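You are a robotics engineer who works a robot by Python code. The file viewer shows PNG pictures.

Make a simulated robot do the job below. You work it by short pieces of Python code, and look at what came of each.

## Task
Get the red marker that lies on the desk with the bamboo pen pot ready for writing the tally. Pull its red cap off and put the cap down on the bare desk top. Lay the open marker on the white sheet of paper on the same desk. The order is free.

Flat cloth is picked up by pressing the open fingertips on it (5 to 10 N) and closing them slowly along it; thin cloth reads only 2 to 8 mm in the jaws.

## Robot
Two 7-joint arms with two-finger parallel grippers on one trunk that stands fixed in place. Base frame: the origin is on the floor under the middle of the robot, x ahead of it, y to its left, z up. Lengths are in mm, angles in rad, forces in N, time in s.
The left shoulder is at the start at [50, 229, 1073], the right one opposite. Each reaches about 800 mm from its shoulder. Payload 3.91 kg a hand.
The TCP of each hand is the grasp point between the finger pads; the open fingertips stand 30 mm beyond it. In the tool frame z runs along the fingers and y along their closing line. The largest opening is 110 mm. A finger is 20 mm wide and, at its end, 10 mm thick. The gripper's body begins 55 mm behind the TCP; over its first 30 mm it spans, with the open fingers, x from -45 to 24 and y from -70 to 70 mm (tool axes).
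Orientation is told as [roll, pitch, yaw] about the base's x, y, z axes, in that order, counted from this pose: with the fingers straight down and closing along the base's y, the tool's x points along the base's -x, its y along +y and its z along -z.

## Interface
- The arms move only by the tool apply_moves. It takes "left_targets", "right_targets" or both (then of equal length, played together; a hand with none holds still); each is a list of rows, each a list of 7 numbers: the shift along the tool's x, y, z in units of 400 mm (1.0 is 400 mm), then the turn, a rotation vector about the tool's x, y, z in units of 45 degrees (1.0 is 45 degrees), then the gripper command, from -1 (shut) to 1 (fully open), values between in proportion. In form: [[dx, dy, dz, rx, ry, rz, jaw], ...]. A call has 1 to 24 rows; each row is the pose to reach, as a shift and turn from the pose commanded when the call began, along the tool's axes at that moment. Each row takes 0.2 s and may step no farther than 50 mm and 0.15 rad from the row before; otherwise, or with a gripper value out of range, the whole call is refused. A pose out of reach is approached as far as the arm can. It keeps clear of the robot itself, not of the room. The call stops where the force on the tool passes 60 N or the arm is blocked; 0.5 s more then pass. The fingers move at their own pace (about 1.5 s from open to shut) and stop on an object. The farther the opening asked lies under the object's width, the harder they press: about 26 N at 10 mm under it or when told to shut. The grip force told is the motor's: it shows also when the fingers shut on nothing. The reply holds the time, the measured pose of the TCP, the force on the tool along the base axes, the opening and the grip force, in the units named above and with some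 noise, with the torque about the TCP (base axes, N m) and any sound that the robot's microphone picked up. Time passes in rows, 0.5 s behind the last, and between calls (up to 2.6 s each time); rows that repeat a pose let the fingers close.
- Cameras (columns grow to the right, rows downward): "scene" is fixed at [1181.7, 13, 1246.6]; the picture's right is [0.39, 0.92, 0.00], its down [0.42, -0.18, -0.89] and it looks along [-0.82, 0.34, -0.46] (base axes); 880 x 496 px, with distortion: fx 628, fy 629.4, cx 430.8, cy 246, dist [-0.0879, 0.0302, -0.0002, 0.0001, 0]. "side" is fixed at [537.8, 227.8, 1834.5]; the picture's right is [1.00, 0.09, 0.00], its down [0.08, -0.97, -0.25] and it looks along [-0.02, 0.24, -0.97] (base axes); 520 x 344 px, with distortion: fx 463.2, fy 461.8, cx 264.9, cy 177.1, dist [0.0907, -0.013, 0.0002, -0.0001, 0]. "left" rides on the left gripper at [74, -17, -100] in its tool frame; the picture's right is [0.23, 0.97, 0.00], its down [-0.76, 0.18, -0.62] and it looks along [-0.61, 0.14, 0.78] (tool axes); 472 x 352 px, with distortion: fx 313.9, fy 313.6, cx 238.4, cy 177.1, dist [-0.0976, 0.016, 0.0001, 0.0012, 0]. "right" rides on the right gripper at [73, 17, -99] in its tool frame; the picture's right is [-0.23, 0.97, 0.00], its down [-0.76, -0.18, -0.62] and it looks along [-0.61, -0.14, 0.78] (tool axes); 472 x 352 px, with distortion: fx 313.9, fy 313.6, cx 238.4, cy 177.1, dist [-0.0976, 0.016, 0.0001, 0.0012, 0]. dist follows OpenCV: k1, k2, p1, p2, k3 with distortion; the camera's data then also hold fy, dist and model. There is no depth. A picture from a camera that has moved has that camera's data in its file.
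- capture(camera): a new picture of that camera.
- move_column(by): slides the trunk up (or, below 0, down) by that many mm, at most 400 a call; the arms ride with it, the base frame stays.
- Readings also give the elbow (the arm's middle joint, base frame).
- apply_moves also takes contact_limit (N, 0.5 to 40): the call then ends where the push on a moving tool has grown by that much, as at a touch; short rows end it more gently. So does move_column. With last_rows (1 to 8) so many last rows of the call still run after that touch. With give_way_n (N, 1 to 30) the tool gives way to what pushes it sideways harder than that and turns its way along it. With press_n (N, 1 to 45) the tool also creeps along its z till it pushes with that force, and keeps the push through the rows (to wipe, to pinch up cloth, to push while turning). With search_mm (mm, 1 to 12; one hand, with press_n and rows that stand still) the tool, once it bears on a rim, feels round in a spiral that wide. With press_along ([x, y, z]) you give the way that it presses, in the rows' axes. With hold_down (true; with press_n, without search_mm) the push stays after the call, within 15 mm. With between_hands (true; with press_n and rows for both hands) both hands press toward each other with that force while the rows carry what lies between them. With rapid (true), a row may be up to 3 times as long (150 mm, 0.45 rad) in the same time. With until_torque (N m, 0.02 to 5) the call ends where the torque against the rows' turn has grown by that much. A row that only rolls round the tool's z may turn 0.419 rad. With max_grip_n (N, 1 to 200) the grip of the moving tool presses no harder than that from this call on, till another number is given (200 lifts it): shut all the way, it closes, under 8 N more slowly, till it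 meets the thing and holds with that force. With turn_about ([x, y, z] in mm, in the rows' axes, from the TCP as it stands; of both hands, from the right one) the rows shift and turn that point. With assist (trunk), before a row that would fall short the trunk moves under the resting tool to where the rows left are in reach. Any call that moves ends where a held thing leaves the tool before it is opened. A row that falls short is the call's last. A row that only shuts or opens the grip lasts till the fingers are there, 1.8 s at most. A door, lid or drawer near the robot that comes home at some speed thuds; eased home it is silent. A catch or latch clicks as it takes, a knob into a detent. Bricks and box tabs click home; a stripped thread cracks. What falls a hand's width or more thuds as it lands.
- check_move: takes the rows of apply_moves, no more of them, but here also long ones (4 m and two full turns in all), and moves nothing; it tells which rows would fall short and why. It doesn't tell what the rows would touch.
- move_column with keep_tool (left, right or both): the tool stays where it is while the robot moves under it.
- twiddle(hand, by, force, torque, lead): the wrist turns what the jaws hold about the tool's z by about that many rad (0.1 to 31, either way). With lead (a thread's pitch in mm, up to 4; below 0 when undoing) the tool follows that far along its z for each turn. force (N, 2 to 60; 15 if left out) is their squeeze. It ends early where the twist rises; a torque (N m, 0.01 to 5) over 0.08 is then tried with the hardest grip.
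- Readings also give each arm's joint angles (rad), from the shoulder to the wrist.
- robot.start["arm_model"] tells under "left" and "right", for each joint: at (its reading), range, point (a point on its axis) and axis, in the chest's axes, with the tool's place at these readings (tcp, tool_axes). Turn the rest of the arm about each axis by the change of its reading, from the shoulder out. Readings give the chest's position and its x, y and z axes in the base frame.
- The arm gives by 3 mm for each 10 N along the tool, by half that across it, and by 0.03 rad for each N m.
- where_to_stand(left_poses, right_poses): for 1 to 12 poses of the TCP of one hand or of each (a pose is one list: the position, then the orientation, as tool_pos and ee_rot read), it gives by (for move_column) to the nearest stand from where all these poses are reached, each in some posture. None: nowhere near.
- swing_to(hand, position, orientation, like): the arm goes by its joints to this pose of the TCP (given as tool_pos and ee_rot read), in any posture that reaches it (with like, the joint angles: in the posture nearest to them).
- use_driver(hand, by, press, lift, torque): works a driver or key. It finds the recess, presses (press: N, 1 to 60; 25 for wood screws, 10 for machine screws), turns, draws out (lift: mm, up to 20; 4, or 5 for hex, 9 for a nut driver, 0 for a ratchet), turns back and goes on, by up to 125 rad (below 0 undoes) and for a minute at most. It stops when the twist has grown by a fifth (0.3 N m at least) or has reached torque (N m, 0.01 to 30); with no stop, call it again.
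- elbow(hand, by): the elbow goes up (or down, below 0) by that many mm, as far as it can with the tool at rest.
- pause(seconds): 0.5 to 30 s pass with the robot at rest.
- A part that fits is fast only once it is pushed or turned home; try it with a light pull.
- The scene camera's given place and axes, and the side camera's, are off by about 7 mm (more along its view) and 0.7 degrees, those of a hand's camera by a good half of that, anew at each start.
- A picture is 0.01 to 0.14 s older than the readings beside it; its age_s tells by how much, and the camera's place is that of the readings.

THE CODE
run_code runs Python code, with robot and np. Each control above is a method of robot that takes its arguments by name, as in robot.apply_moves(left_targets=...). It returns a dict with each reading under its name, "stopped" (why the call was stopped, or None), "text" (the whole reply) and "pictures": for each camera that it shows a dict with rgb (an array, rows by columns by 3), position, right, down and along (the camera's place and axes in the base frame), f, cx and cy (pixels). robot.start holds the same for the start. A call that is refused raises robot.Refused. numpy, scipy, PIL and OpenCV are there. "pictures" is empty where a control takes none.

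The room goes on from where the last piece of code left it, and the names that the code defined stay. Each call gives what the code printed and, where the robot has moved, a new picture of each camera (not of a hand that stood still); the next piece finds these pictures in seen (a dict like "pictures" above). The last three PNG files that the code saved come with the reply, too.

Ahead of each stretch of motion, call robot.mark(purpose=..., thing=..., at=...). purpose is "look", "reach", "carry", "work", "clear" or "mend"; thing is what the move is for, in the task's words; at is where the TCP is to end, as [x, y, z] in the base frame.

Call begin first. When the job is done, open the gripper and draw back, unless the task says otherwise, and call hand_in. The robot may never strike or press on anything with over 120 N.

Request:
begin()

```text
The code runs in /workdir/runs/start0.
t: 0.0
left_tool_pos: [337.0, 370.5, 984.0]
left_ee_rot: [-0.001, -0.001, 0.001]
left_wrist_force: [-0.3, 0.9, 0.7]
left_moment: [0.02, -0.01, 0.01]
left_opening: 109.7
left_finger_force: 0.1
left_joint angles: [0.929, 1.368, -0.497, 2.112, 1.698, -2.011, 0.705]
left_elbow: [119.2, 529.7, 1043.5]
right_tool_pos: [410.2, 79.1, 1033.0]
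right_ee_rot: [0.001, -0.001, 0.001]
right_wrist_force: [0.9, 0.9, -0.2]
right_moment: [0.01, 0.03, -0.01]
right_opening: 110.0
right_finger_force: 0.0
right_joint angles: [1.618, -0.072, -1.129, 1.379, 1.532, -2.011, 1.454]
right_elbow: [358.6, -187.5, 1095.7]
trunk travel left (down, up): [-293.0, 210.0]
chest position: [0.3, -0.1, 1074.1]
chest axes: [[1.0, 0.0, 0.0], [0.0, 1.0, 0.0], [0.0, 0.0, 1.0]]
at 0 s; pictures: scene, right, left, side
```

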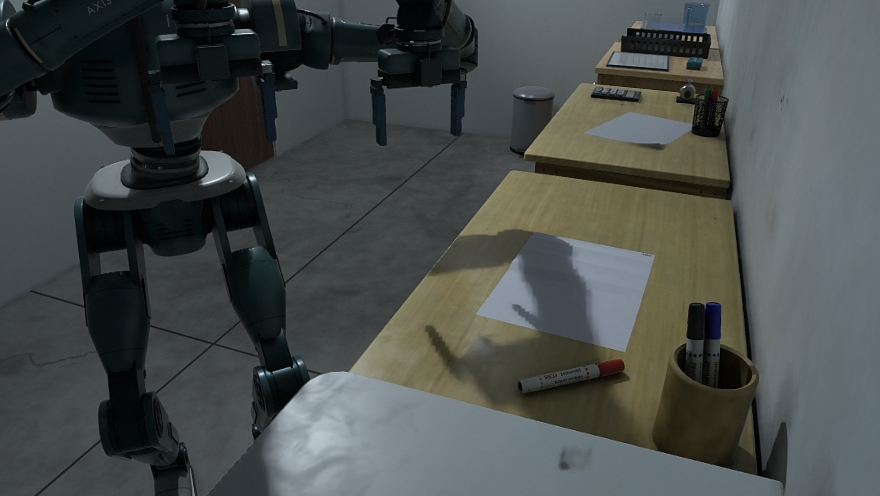

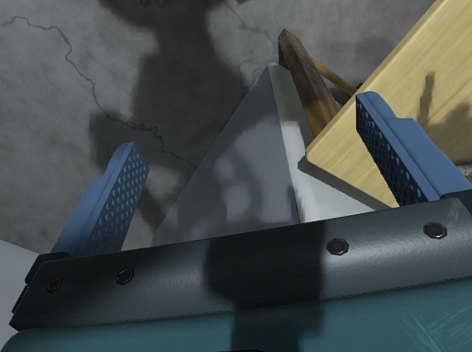

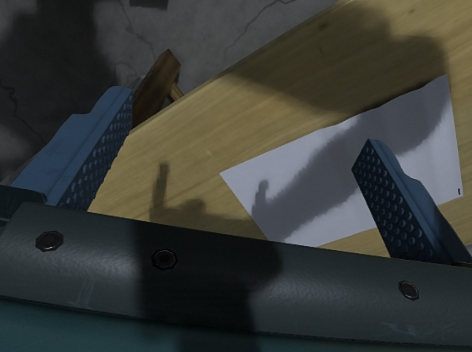

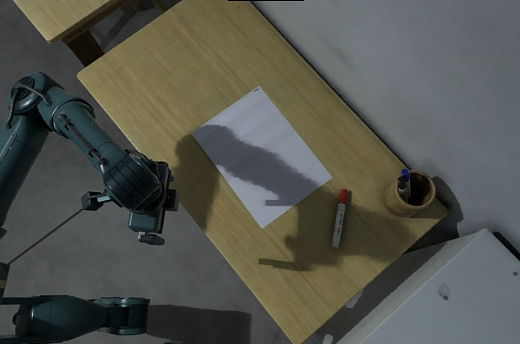

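```python
import cv2, json
from PIL import Image
S=robot.start
print(S.keys())
for k,p in S['pictures'].items():
    print(k,{a:(b if a!='rgb' else b.shape) for a,b in p.items()})
print(S['arm_model'])
def crop(img,x0,y0,x1,y1,s,name,gain=1.0):
    c=img[y0:y1,x0:x1]
    c=cv2.resize(c,None,fx=s,fy=s,interpolation=cv2.INTER_CUBIC)
    c=np.clip(c.astype(float)*gain,0,255).astype(np.uint8)
    Image.fromarray(c).save(name)
P=S['pictures']
crop(P['scene']['rgb'],500,340,650,410,8,'a.png',1.6)
crop(P['side']['rgb'],300,175,380,260,10,'b.png',1.6)
crop(P['side']['rgb'],0,0,520,344,2.5,'c.png',1.5)
```

```text
dict_keys(['stopped', 'text', 't', 'left_tool_pos', 'left_ee_rot', 'left_wrist_force', 'left_moment', 'left_opening', 'left_finger_force', 'left_joint angles', 'left_elbow', 'right_tool_pos', 'right_ee_rot', 'right_wrist_force', 'right_moment', 'right_opening', 'right_finger_force', 'right_joint angles', 'right_elbow', 'trunk travel left (down, up)', 'chest position', 'chest axes', 'pictures', 'arm_model'])
scene {'position': array([1181.7,   13. , 1246.6]), 'right': array([0.387 , 0.9221, 0.    ]), 'down': array([ 0.4237, -0.1778, -0.8882]), 'along': array([-0.819 ,  0.3437, -0.4595]), 'f': 628.0, 'cx': 430.8, 'cy': 246.0, 'fy': 629.4, 'dist': array([-0.0879,  0.0302, -0.0002,  0.0001,  0.    ]), 'model': 'radial', 'age_s': 0.025, 'rgb': (496, 880, 3)}
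right {'position': array([ 335. ,   97.5, 1132.4]), 'right': array([ 2.283e-01,  9.736e-01, -7.000e-04]), 'down': array([ 0.761 , -0.178 ,  0.6238]), 'along': array([ 0.6072, -0.143 , -0.7816]), 'f': 313.9, 'cx': 238.4, 'cy': 177.1, 'fy': 313.6, 'dist': array([-0.0976,  0.016 ,  0.0001,  0.0012,  0.    ]), 'model': 'radial', 'age_s': 0.047, 'rgb': (352, 472, 3)}
left {'position': array([ 262.8,  352.9, 1084.6]), 'right': array([-0.2284,  0.9735,  0.0012]), 'down': array([0.761 , 0.1779, 0.6239]), 'along': array([ 0.6072,  0.1435, -0.7815]), 'f': 313.9, 'cx': 238.4, 'cy': 177.1, 'fy': 313.6, 'dist': array([-0.0976,  0.016 ,  0.0001,  0.0012,  0.    ]), 'model': 'radial', 'age_s': 0.048, 'rgb': (352, 472, 3)}
side {'position': array([ 537.8,  227.8, 1834.5]), 'right': array([0.9962, 0.0866, 0.    ]), 'down': array([ 0.0839, -0.9657, -0.2458]), 'along': array([-0.0213,  0.2449, -0.9693]), 'f': 463.2, 'cx': 264.9, 'cy': 177.1, 'fy': 461.8, 'dist': array([ 0.0907, -0.013 ,  0.0002, -0.0001,  0.    ]), 'model': 'radial', 'age_s': 0.047, 'rgb': (344, 520, 3)}
{'left': {'at': [0.92869, 1.36799, -0.49759, 2.11202, 1.69786, -2.0101, 0.70581], 'range': [[-1.15192, 2.96706], [-0.40143, 2.56563], [-2.56563, 2.56563], [0.03491, 2.51327], [-2.86234, 2.86234], [-2.00713, 2.00713], [-3.00197, 3.00197]], 'point': [[50.0, 164.6, 0.0], [50.0, 229.0, 0.0], [65.0, 320.1, -11.2], [118.0, 530.7, -28.9], [196.2, 490.2, 14.2], [336.7, 370.4, 100.9], [336.7, 370.4, 45.9]], 'axis': [[0.0, -1.0, 0.0], [0.5989, 0.0, 0.8008], [-0.1614, -0.9795, 0.1207], [0.4033, -0.177, -0.8978], [-0.6889, 0.587, -0.4253], [-0.6486, -0.7611, 0.0], [0.0, 0.0, 1.0]], 'slides': [False, False, False, False, False, False, False], 'tcp': [336.7, 370.4, -89.1], 'tool_axes': [[-1.0, -0.0001, 0.0], [-0.0001, 1.0, 0.0], [0.0, 0.0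, -1.0]]}, 'right': {'at': [1.61757, -0.07173, -1.12888, 1.37933, 1.53188, -2.0101, 1.45316], 'range': [[-1.15192, 2.96706], [-0.40143, 2.56563], [-2.56563, 2.56563], [0.03491, 2.51327], [-2.86234, 2.86234], [-2.00713, 2.00713], [-3.00197, 3.00197]], 'point': [[50.0, -164.6, 0.0], [50.0, -229.0, 0.0], [142.7, -222.3, 4.3], [357.2, -188.7, 22.9], [387.3, -104.5, 63.1], [409.0, 78.9, 149.8], [409.0, 78.9, 94.8]], 'axis': [[0.0, -1.0, 0.0], [0.0468, 0.0, -0.9989], [0.9963, 0.0717, 0.0467], [-0.0117, -0.4266, 0.9044], [0.1064, 0.8988, 0.4253], [0.9931, -0.1177, 0.0003], [0.0003, 0.0, -1.0]], 'slides': [False, False, False, False, False, False, False], 'tcp': [409.0, 78.9, -40.2], 'tool_axes': [[-1.0, 0.0002, -0.0003], [0.0002, 1.0, 0.0], [0.0003, 0.0, -1.0]]}}
at 0 s; pictures: a.png, b.png, c.png
```

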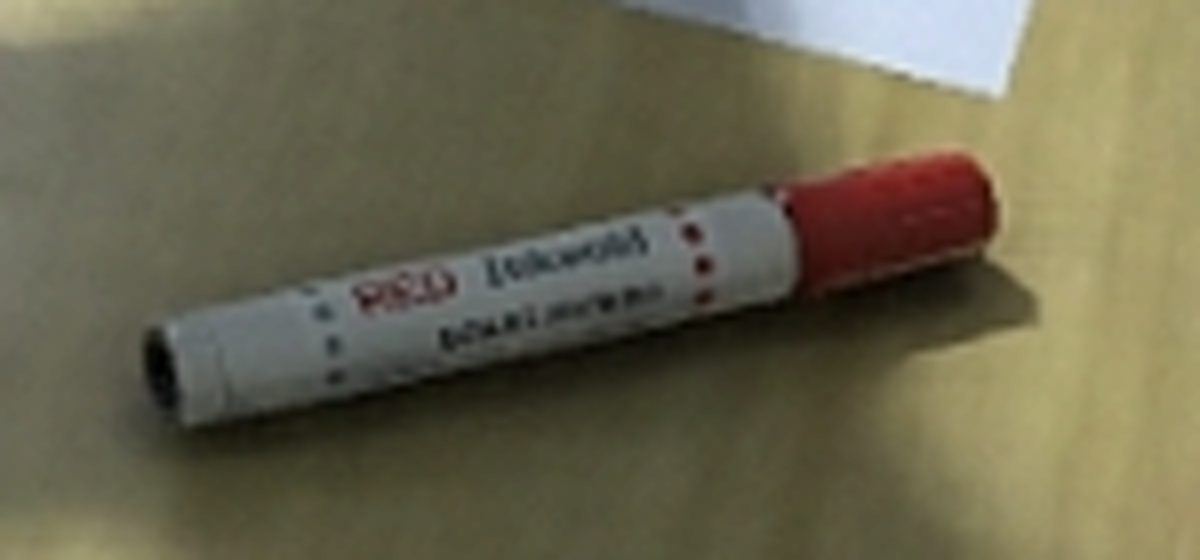

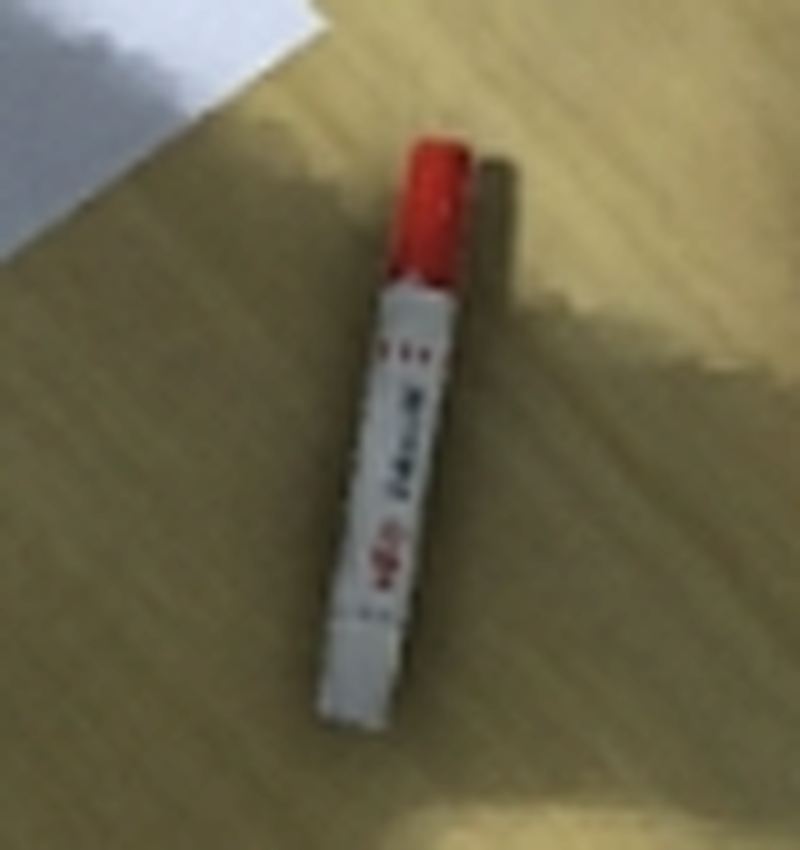

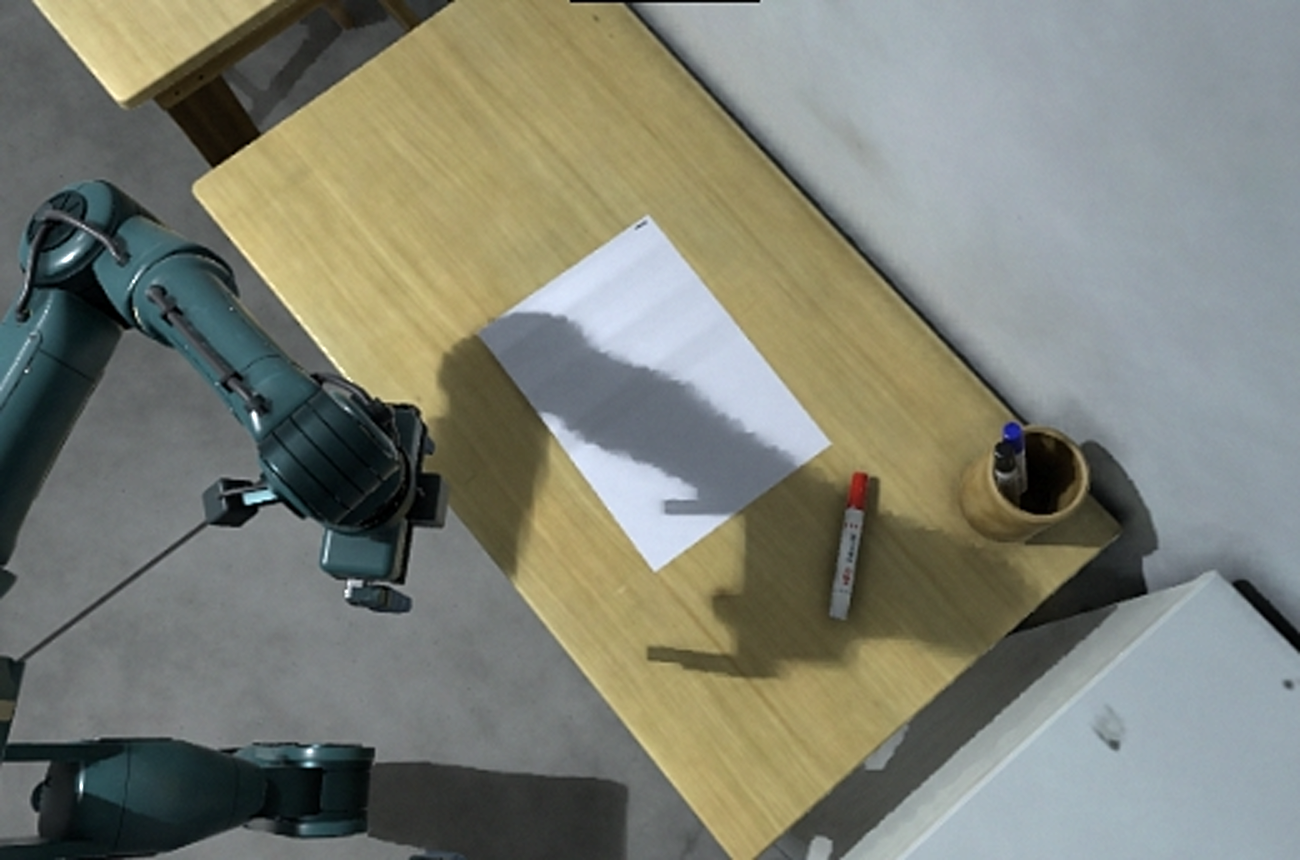

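```python
from scipy.spatial.transform import Rotation as Rot
def ray(p,u,v):
    K=np.array([[p['f'],0,p['cx']],[0,p['fy'],p['cy']],[0,0,1]])
    x,y=cv2.undistortPoints(np.array([[[u,v]]],float),K,np.array(p['dist']))[0,0]
    d=x*np.array(p['right'])+y*np.array(p['down'])+np.array(p['along'])
    return np.array(p['position'],float),d/np.linalg.norm(d)
def proj(p,X):
    X=np.atleast_2d(np.array(X,float))-np.array(p['position'])
    c=np.stack([X@p['right'],X@p['down'],X@p['along']],1)
    K=np.array([[p['f'],0,p['cx']],[0,p['fy'],p['cy']],[0,0,1]])
    return cv2.projectPoints(c,np.zeros(3),np.zeros(3),K,np.array(p['dist']))[0][:,0]
def tri(*rs):
    A=np.zeros((3,3));b=np.zeros(3)
    for o,d in rs:
        M=np.eye(3)-np.outer(d,d);A+=M;b+=M@o
    X=np.linalg.solve(A,b)
    return X,[round(float(np.linalg.norm(np.cross(X-o,d))),1) for o,d in rs]
def onz(p,u,v,z):
    o,d=ray(p,u,v);return o+d*(z-o[2])/d[2]
np.set_printoptions(precision=3,suppress=True,linewidth=150)
sc,sd,lf,rt=P['scene'],P['side'],P['left'],P['right']
pts={'paperA':((625.5,351.7),(332.3,177),None),
'paperB':((476.5,314.5),(262,228),(219,173)),
'paperC':((534.5,232.5),(191,133),(446,74)),
'paperD':((654.5,254),(259.5,86),None),
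'deskNW':((511,170.5),(76.5,74.5),None),
'capend':((500+985/8-.5,340+200/8-.5),(300+44.3-.5,175+14.3-.5),None),
'capbase':((500+785/8-.5,340+243/8-.5),(300+42.2-.5,175+28.7-.5),None),
'tail':((500+165/8-.5,340+372/8-.5),(300+35.3-.5,175+72.2-.5),None),
'potTop':((715,367),(415.5,189),None),
'cab':((783,482),(485,228.5),None),
}
for k,(a,b,c) in pts.items():
    X,e=tri(ray(sc,*a),ray(sd,*b));print(k,X,e)
    if c: print('   +left',tri(ray(sc,*a),ray(sd,*b),ray(lf,*c)))
crop(sc['rgb'],440,150,880,496,3,'a.png',1.5)
crop(sc['rgb'],100,0,540,200,3,'b.png',2.2)
crop(rt['rgb'],0,0,472,352,2.5,'c.png',1.5)
```

```text
paperA [672.661 511.02  748.852] [6.1, 6.1]
paperB [515.014 371.679 747.246] [7.3, 7.3]
   +left (array([516.702, 376.511, 750.187]), [12.9, 1.9, 11.1])
paperC [318.259 589.571 748.402] [9.8, 9.8]
   +left (array([321.187, 591.304, 755.511]), [14.9, 5.5, 10.0])
paperD [475.482 729.406 752.949] [8.4, 8.4]
deskNW [ 12.311 716.531 744.043] [13.1, 13.1]
capend [700.54  482.747 756.45 ] [5.7, 5.7]
capbase [697.131 447.092 756.789] [5.9, 5.9]
tail [686.053 343.185 757.148] [6.1, 6.1]
potTop [837.897 473.299 854.157] [4.7, 4.7]
cab [977.533 402.022 862.312] [1.8, 1.8]
at 0 s; pictures: a.png, b.png, c.png
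```

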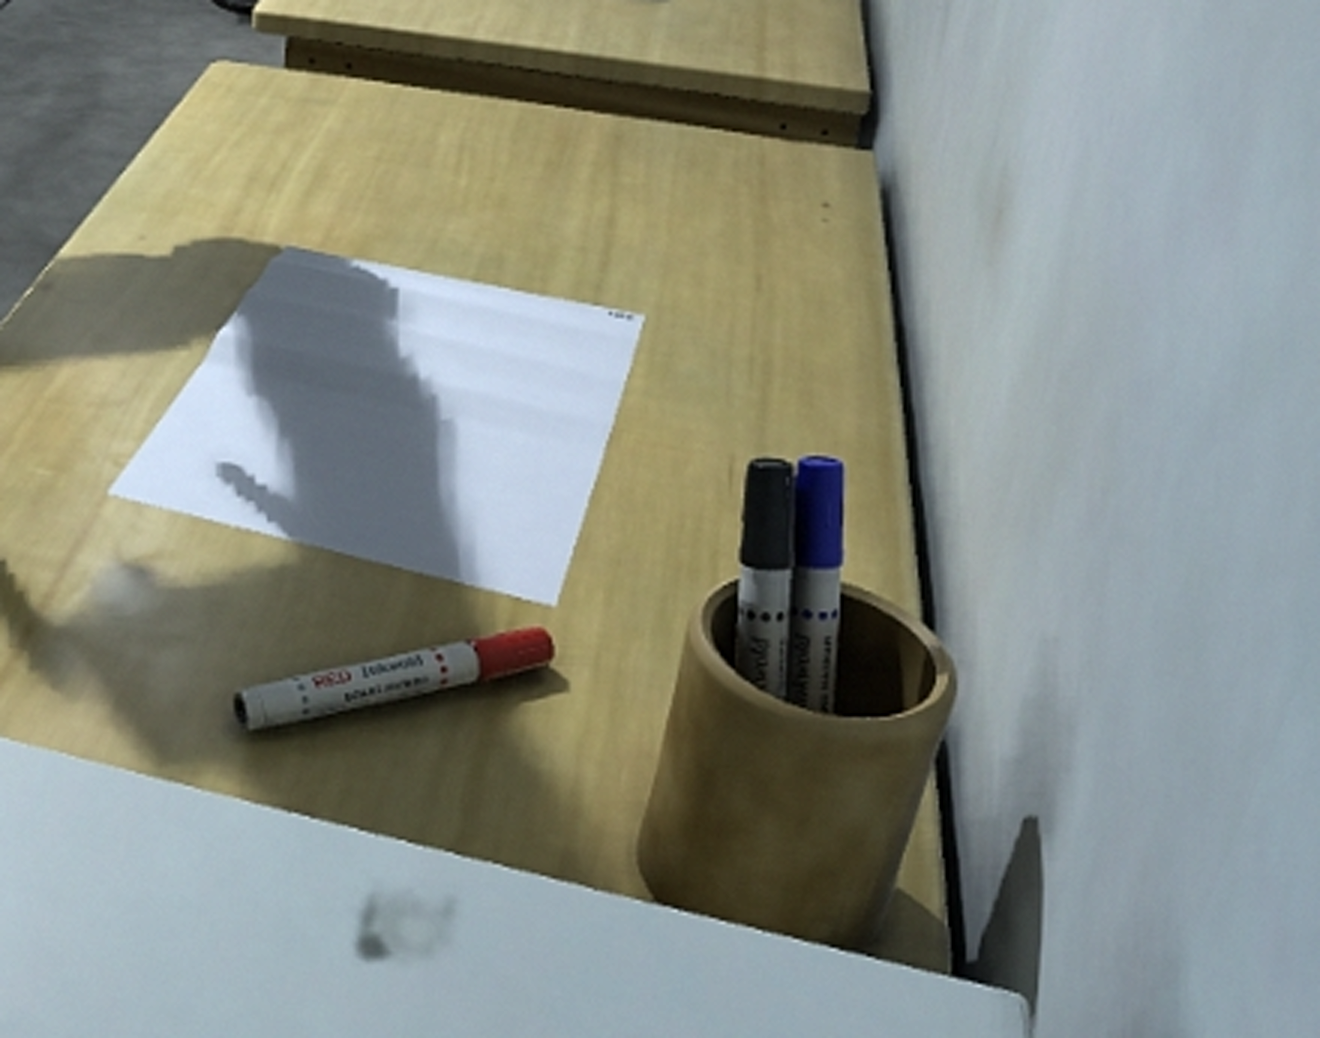

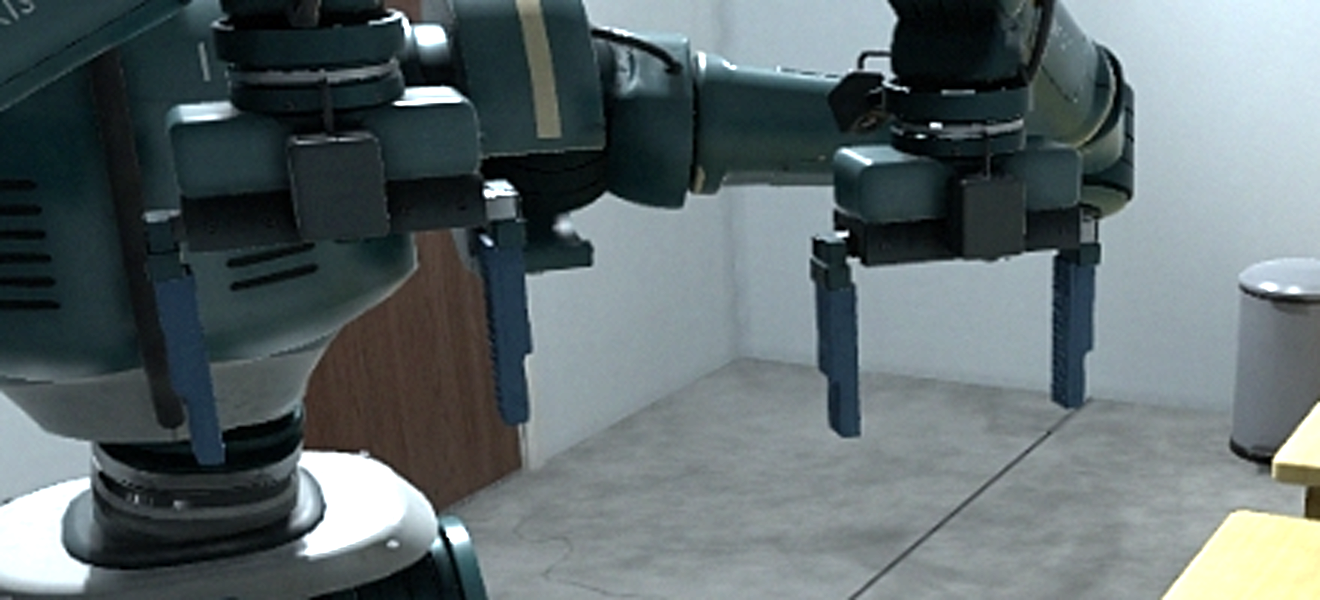

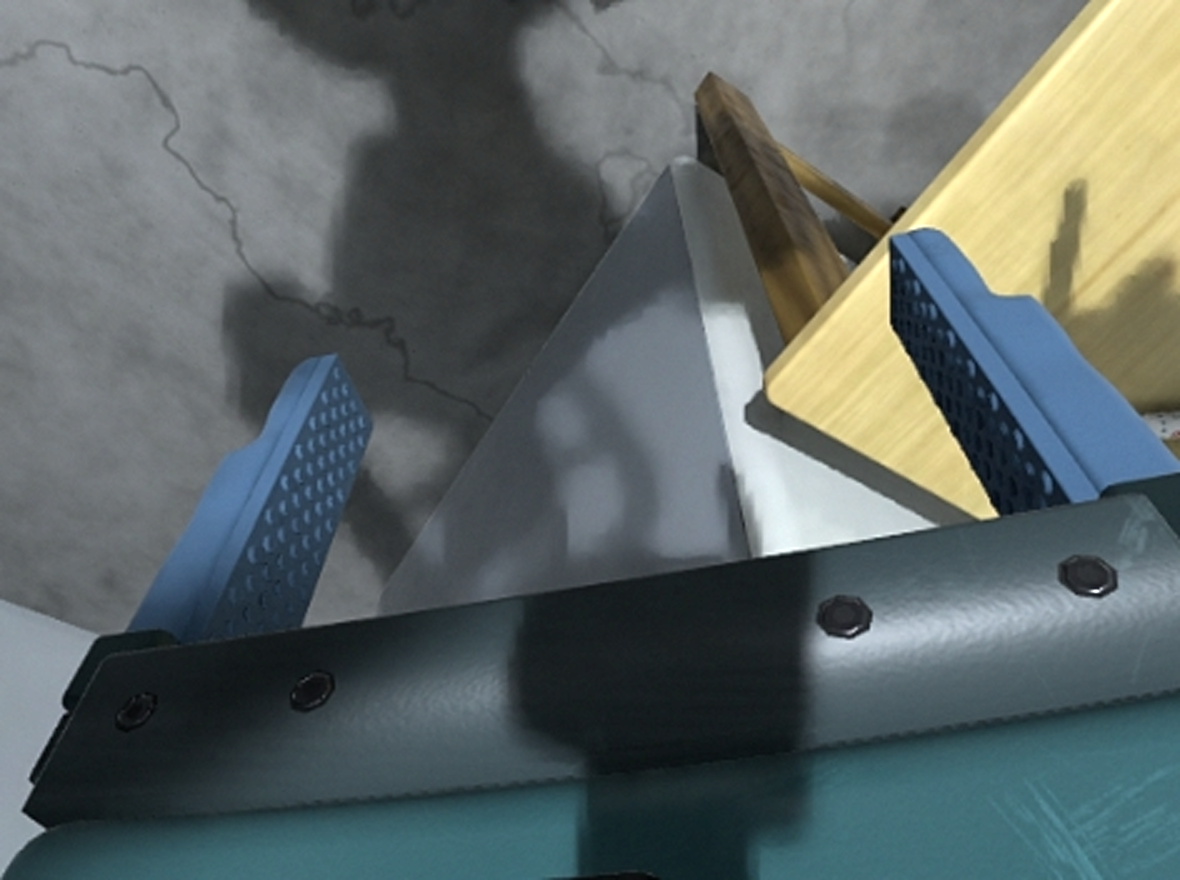

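```python
R0=np.diag([-1.,1,-1])
def rpy2R(r): return Rot.from_euler('xyz',r).as_matrix()@R0
def R2rpy(R): return Rot.from_matrix(R@R0.T).as_euler('xyz')
def leanR(head,theta,phi=0):
    # fingers lean by theta toward heading; hand camera on the trailing side; phi: roll about heading axis (+ = fingers point to the right of heading)
    return (Rot.from_euler('z',head,degrees=True)*Rot.from_euler('x',-phi,degrees=True)*Rot.from_euler('y',-theta,degrees=True)).as_matrix()@R0
print(leanR(84,28,9))
G=np.array([690,382,757.])
for th in (20,30,40):
    for ph in (4,7,10,13):
        R=leanR(84,th,ph); T=G-R[:,2]*23; W=T-R[:,2]*190
        r=robot.where_to_stand(left_poses=[list(T)+list(R2rpy(R))])
        print(th,ph,round(np.hypot(W[0]-50,W[1]-229)),round(W[2]),r['text'][:200].replace('\n',' | '))
def tiles(items,name,half=12,s=14,gain=1.5,cols=4):
    ts=[]
    for img,u,v in items:
        u=int(round(u));v=int(round(v))
        pad=cv2.copyMakeBorder(img,half,half,half,half,cv2.BORDER_CONSTANT)
        c=pad[v:v+2*half+1,u:u+2*half+1].astype(float)
        c=np.clip(c*230/max(c.max(),1),0,255).astype(np.uint8)
        c=cv2.resize(c,None,fx=s,fy=s,interpolation=cv2.INTER_CUBIC)
        m=half*s+s//2
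        for i in range(-10,11,5):
            for j in range(-10,11,5):
                cv2.circle(c,(m+i*s,m+j*s),3 if i==j==0 else 1,(255,0,0) if i==j==0 else (0,255,0),-1)
        cv2.putText(c,f'{u},{v}',(4,16),0,0.55,(255,255,0),1)
        ts.append(c)
    while len(ts)%cols: ts.append(np.zeros_like(ts[0]))
    Image.fromarray(np.vstack([np.hstack(ts[i:i+cols]) for i in range(0,len(ts),cols)])).save(name)
items=[]
for h in ('left','right'):
    R=rpy2R(S[h+'_ee_rot']);T=np.array(S[h+'_tool_pos'])
    for y in (-55,55):
        for x in (10,-10):
            uv=proj(P[h],T+R@[x,y,30])[0];print(h,x,y,uv);items.append((P[h]['rgb'],*uv))
for h in ('left','right'):
    R=rpy2R(S[h+'_ee_rot']);T=np.array(S[h+'_tool_pos'])
    for y in (-55,55):
        uv=proj(sc,T+R@[-10,y,30])[0];print('scene',h,y,uv);items.append((sc['rgb'],*uv))
tiles(items,'a.png')
crop(lf['rgb'],0,0,472,352,2.5,'b.png',2)
crop(sd['rgb'],70,150,200,260,8,'c.png',2.2)
```

```text
[[-0.019 -0.982  0.186]
 [-0.886  0.103  0.452]
 [-0.464 -0.156 -0.872]]
20 4 624 957 by: None
20 7 614 956 by: None
20 10 604 954 by: None
20 13 594 952 by: None
30 4 618 941 by: None
30 7 609 940 by: None
30 10 599 939 by: None
30 13 590 937 by: None
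40 4 615 920 by: None
40 7 606 919 by: None
40 10 598 918 by: None
40 13 590 916 by: None
left 10 -55 [122.477  88.54 ]
left -10 -55 [121.908 127.144]
left 10 55 [352.541 136.727]
left -10 55 [335.941 168.478]
right 10 -55 [123.181 140.346]
right -10 -55 [139.88 171.81]
right 10 55 [353.511  91.725]
right -10 55 [354.183 130.233]
scene left -55 [400.847 145.485]
scene left 55 [468.189 136.751]
scene right -55 [192.648 155.177]
scene right 55 [283.975 143.153]
at 0 s; pictures: scene, side, a.png, b.png, c.png
```

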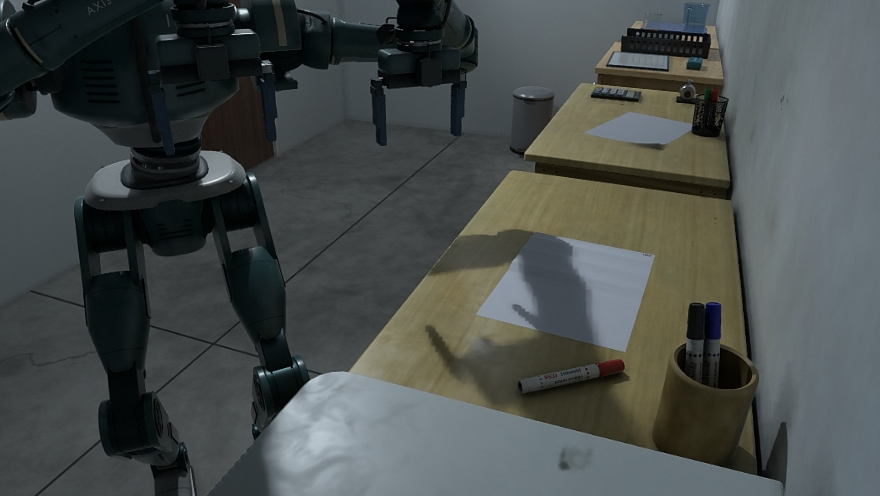

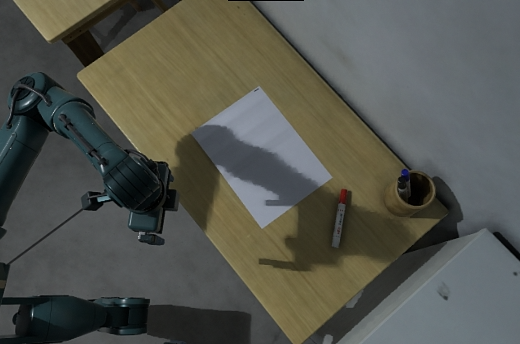

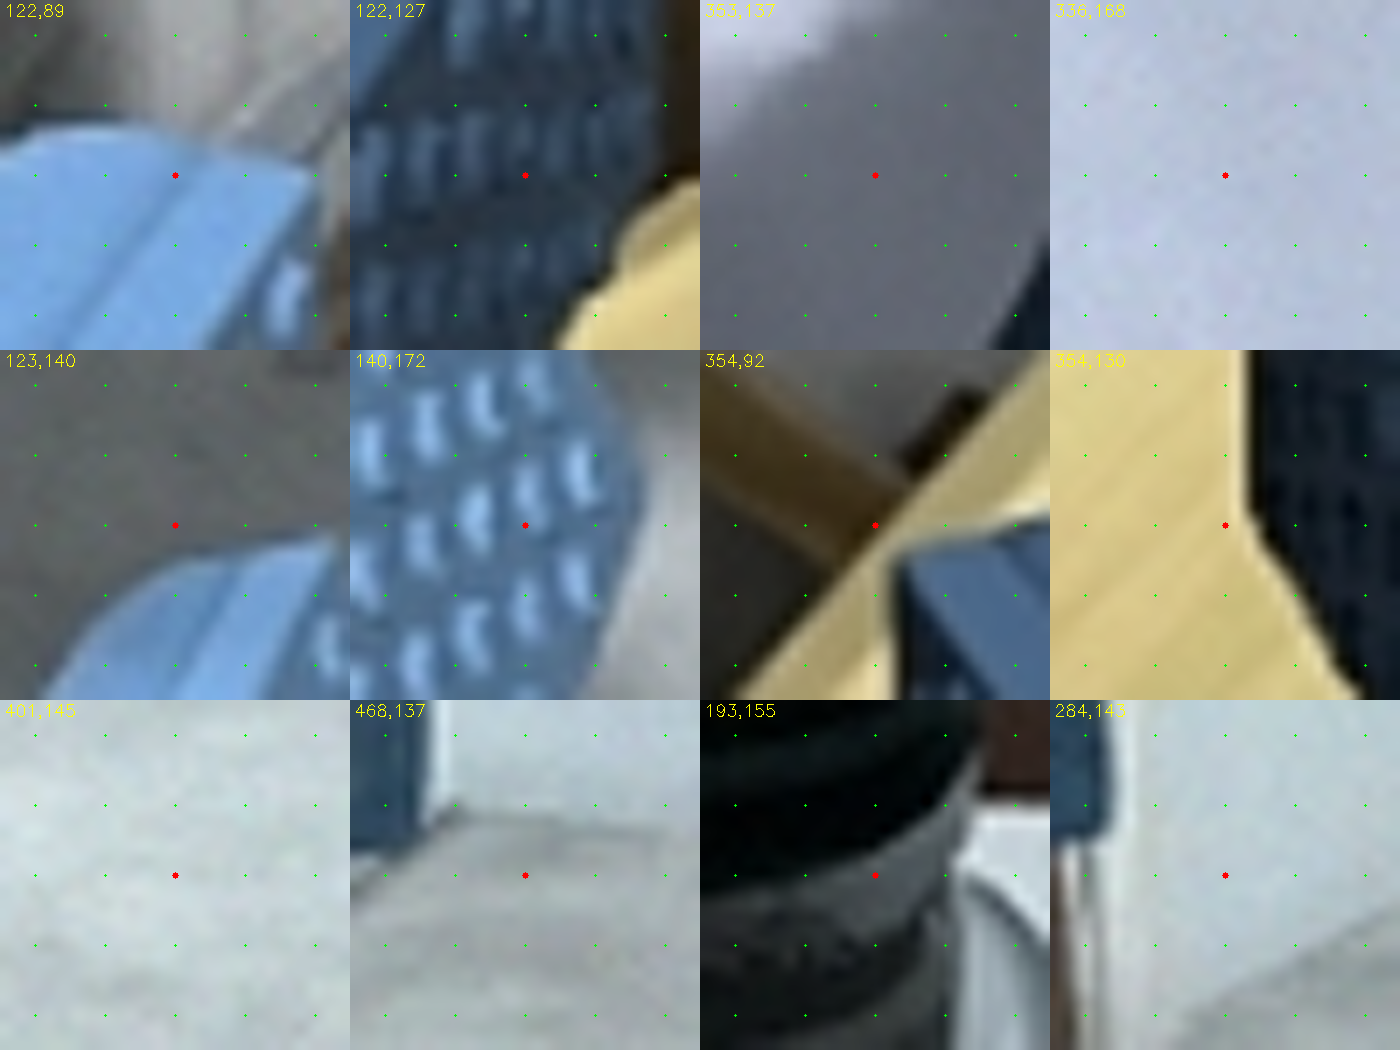

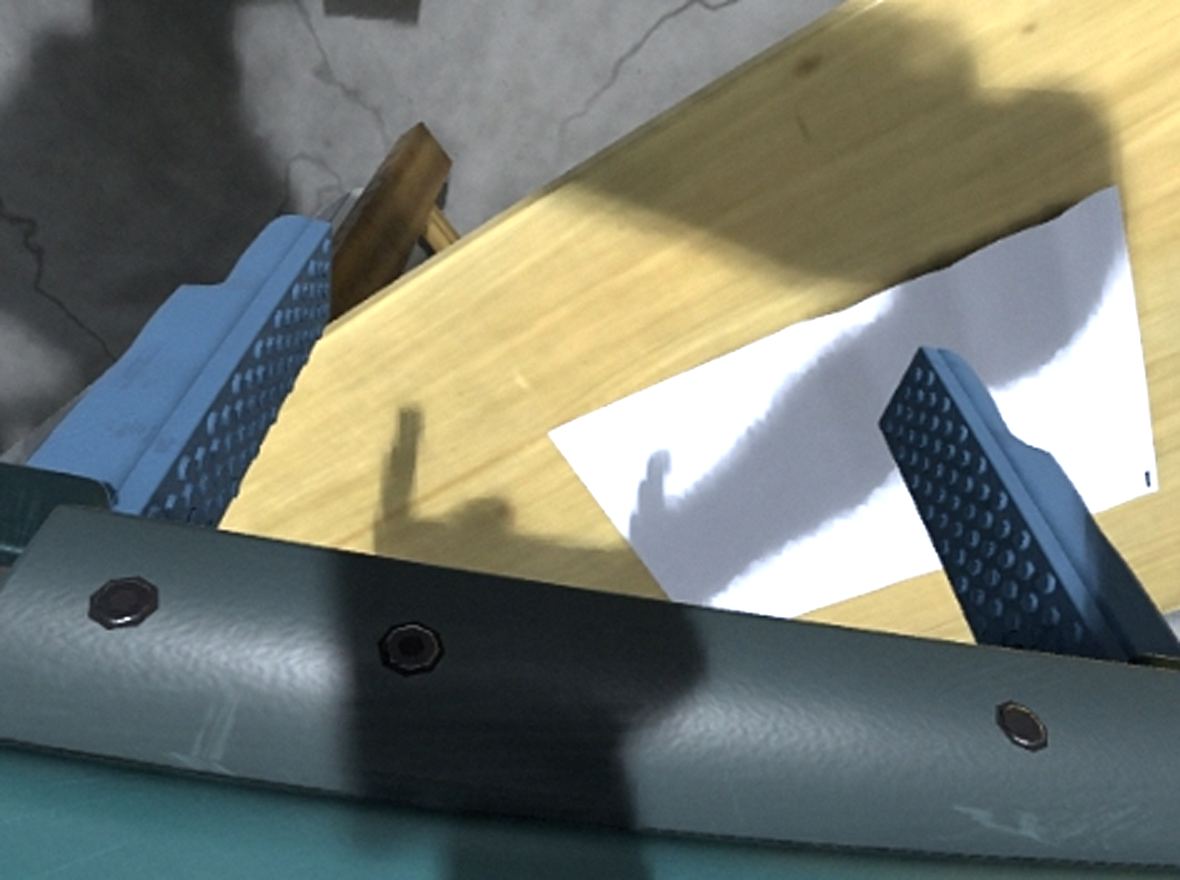

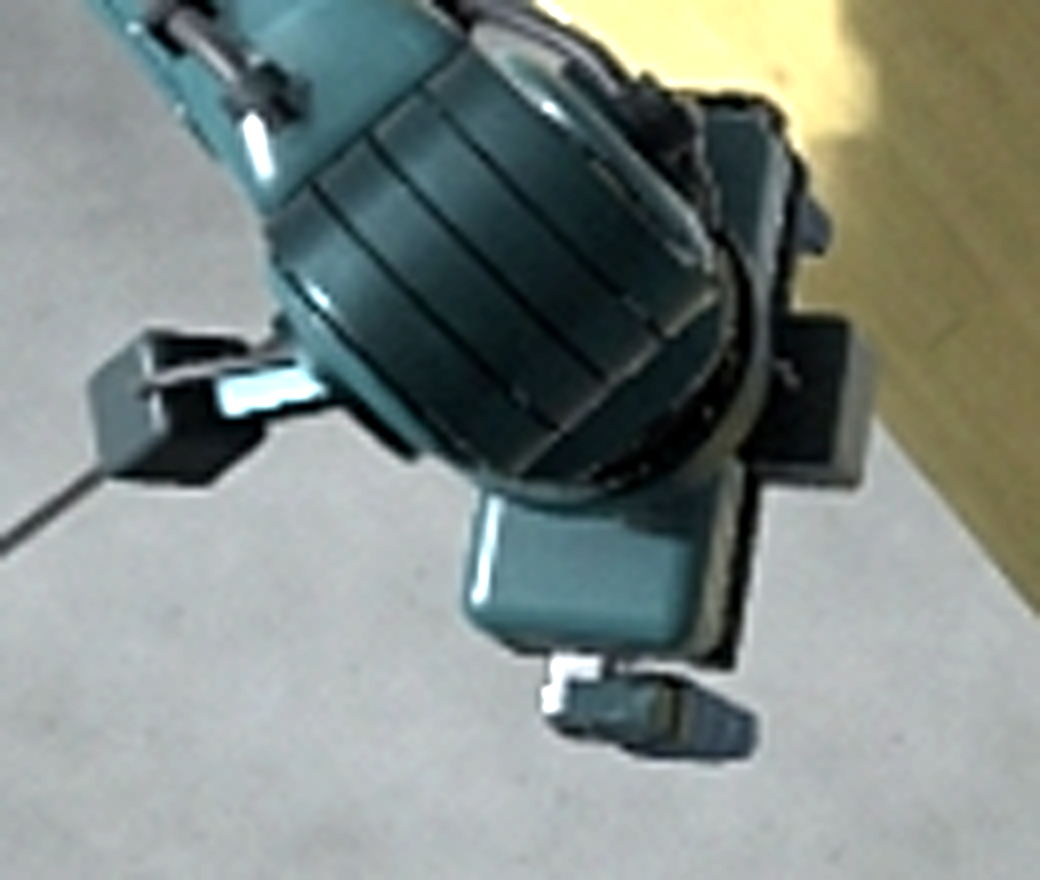

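```python
for d in (500,540,560,570,580,590,600):
    out=[]
    for hd,th,ph in ((0,0,0),(0,30,0),(84,30,10),(-96,-30,-10)):
        R=leanR(hd,th,ph); W=np.array([50+d,229,940.]); T=W+R[:,2]*190
        r=robot.where_to_stand(left_poses=[list(T)+list(R2rpy(R))])
        out.append(r['text'])
    print(d,out)
def row(T0,Ra,T,R,jaw):
    return list(Ra.T@(np.array(T)-T0)/400)+list(Rot.from_matrix(Ra.T@R).as_rotvec()/(np.pi/4))+[jaw]
TL=np.array(S['left_tool_pos']);RL=rpy2R(S['left_ee_rot'])
for d in (560,580,590,600,605,610,620):
    R=leanR(84,30,10); W=np.array([50+d,229,1074.]); T=W+R[:,2]*190
    r=robot.check_move(left_targets=[row(TL,RL,T,R,1)])
    print(d,r['text'])
R=leanR(84,30,10);T=G-R[:,2]*23
print(robot.check_move(left_targets=[row(TL,RL,T,R,1)]))
```

```text
500 ['by: -100.0', 'by: -100.0', 'by: -100.0', 'by: -100.0']
540 ['by: -100.0', 'by: -100.0', 'by: -100.0', 'by: -100.0']
560 ['by: -100.0', 'by: -100.0', 'by: -100.0', 'by: -100.0']
570 ['by: -100.0', 'by: -100.0', 'by: -100.0', 'by: -100.0']
580 ['by: None', 'by: None', 'by: None', 'by: None']
590 ['by: None', 'by: None', 'by: None', 'by: None']
600 ['by: None', 'by: None', 'by: None', 'by: None']
560 every row is in reach
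580 every row is in reach
590 every row is in reach
600 every row is in reach
605 every row is in reach
610 every row is in reach
620 left hand would fall short: row 1 (row 1: the arm is stretched; short by 7.0 mm and 0.035 rad; no clear posture reaches the last pose from here; it does with the tool turned by [0.0, -0.454, -0.262] rad about the base axes; with assist the robot looks for a place from which the rows are in reach)
{'stopped': None, 'text': 'every row is in reach', 'every row is in reach': '', 'pictures': {}}
at 0 s; pictures: scene, side
```

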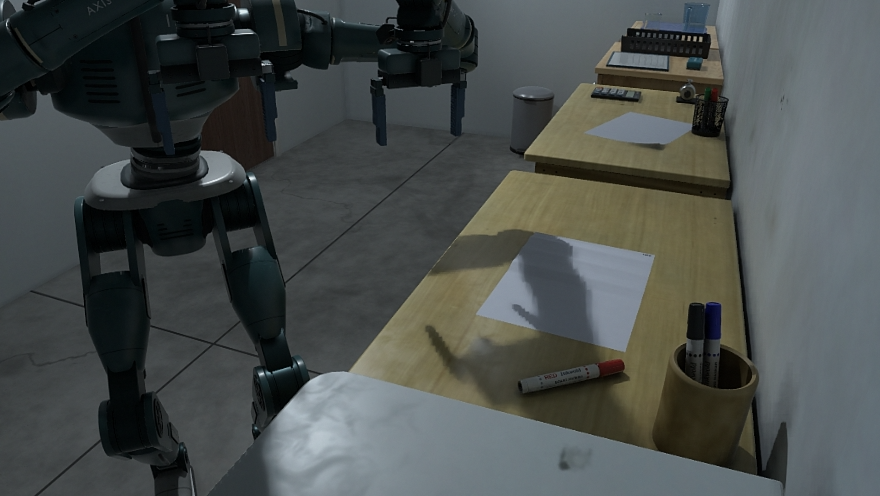

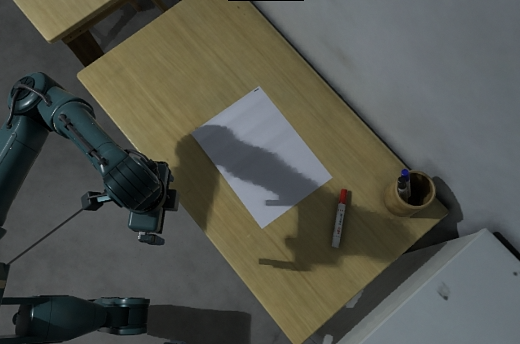

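```python
items=[(sc['rgb'],625,352),(sc['rgb'],476,314),(sc['rgb'],534,232),(sc['rgb'],655,254),
(sd['rgb'],332,177),(sd['rgb'],262,228),(sd['rgb'],191,133),(sd['rgb'],259,86),
(lf['rgb'],219,172),(lf['rgb'],446,74),(lf['rgb'],463,196),(rt['rgb'],305,155),
(sc['rgb'],386,145),(sc['rgb'],455,135),(sc['rgb'],174,154),(sc['rgb'],270,141)]
tiles(items,'a.png')
items=[(lf['rgb'],132,89),(lf['rgb'],131,128),(lf['rgb'],368,139),(lf['rgb'],351,169),
(sd['rgb'],163,240),(sd['rgb'],172,179),(lf['rgb'],168,49),(rt['rgb'],284,29),
(lf['rgb'],120,62),(rt['rgb'],245,61),(sc['rgb'],511,171),(sd['rgb'],77,74),
(lf['rgb'],208,152),(sd['rgb'],226,238),(sc['rgb'],716,218),(sd['rgb'],238,8)]
tiles(items,'b.png')
```

```text
at 0 s; pictures: a.png, b.png
```

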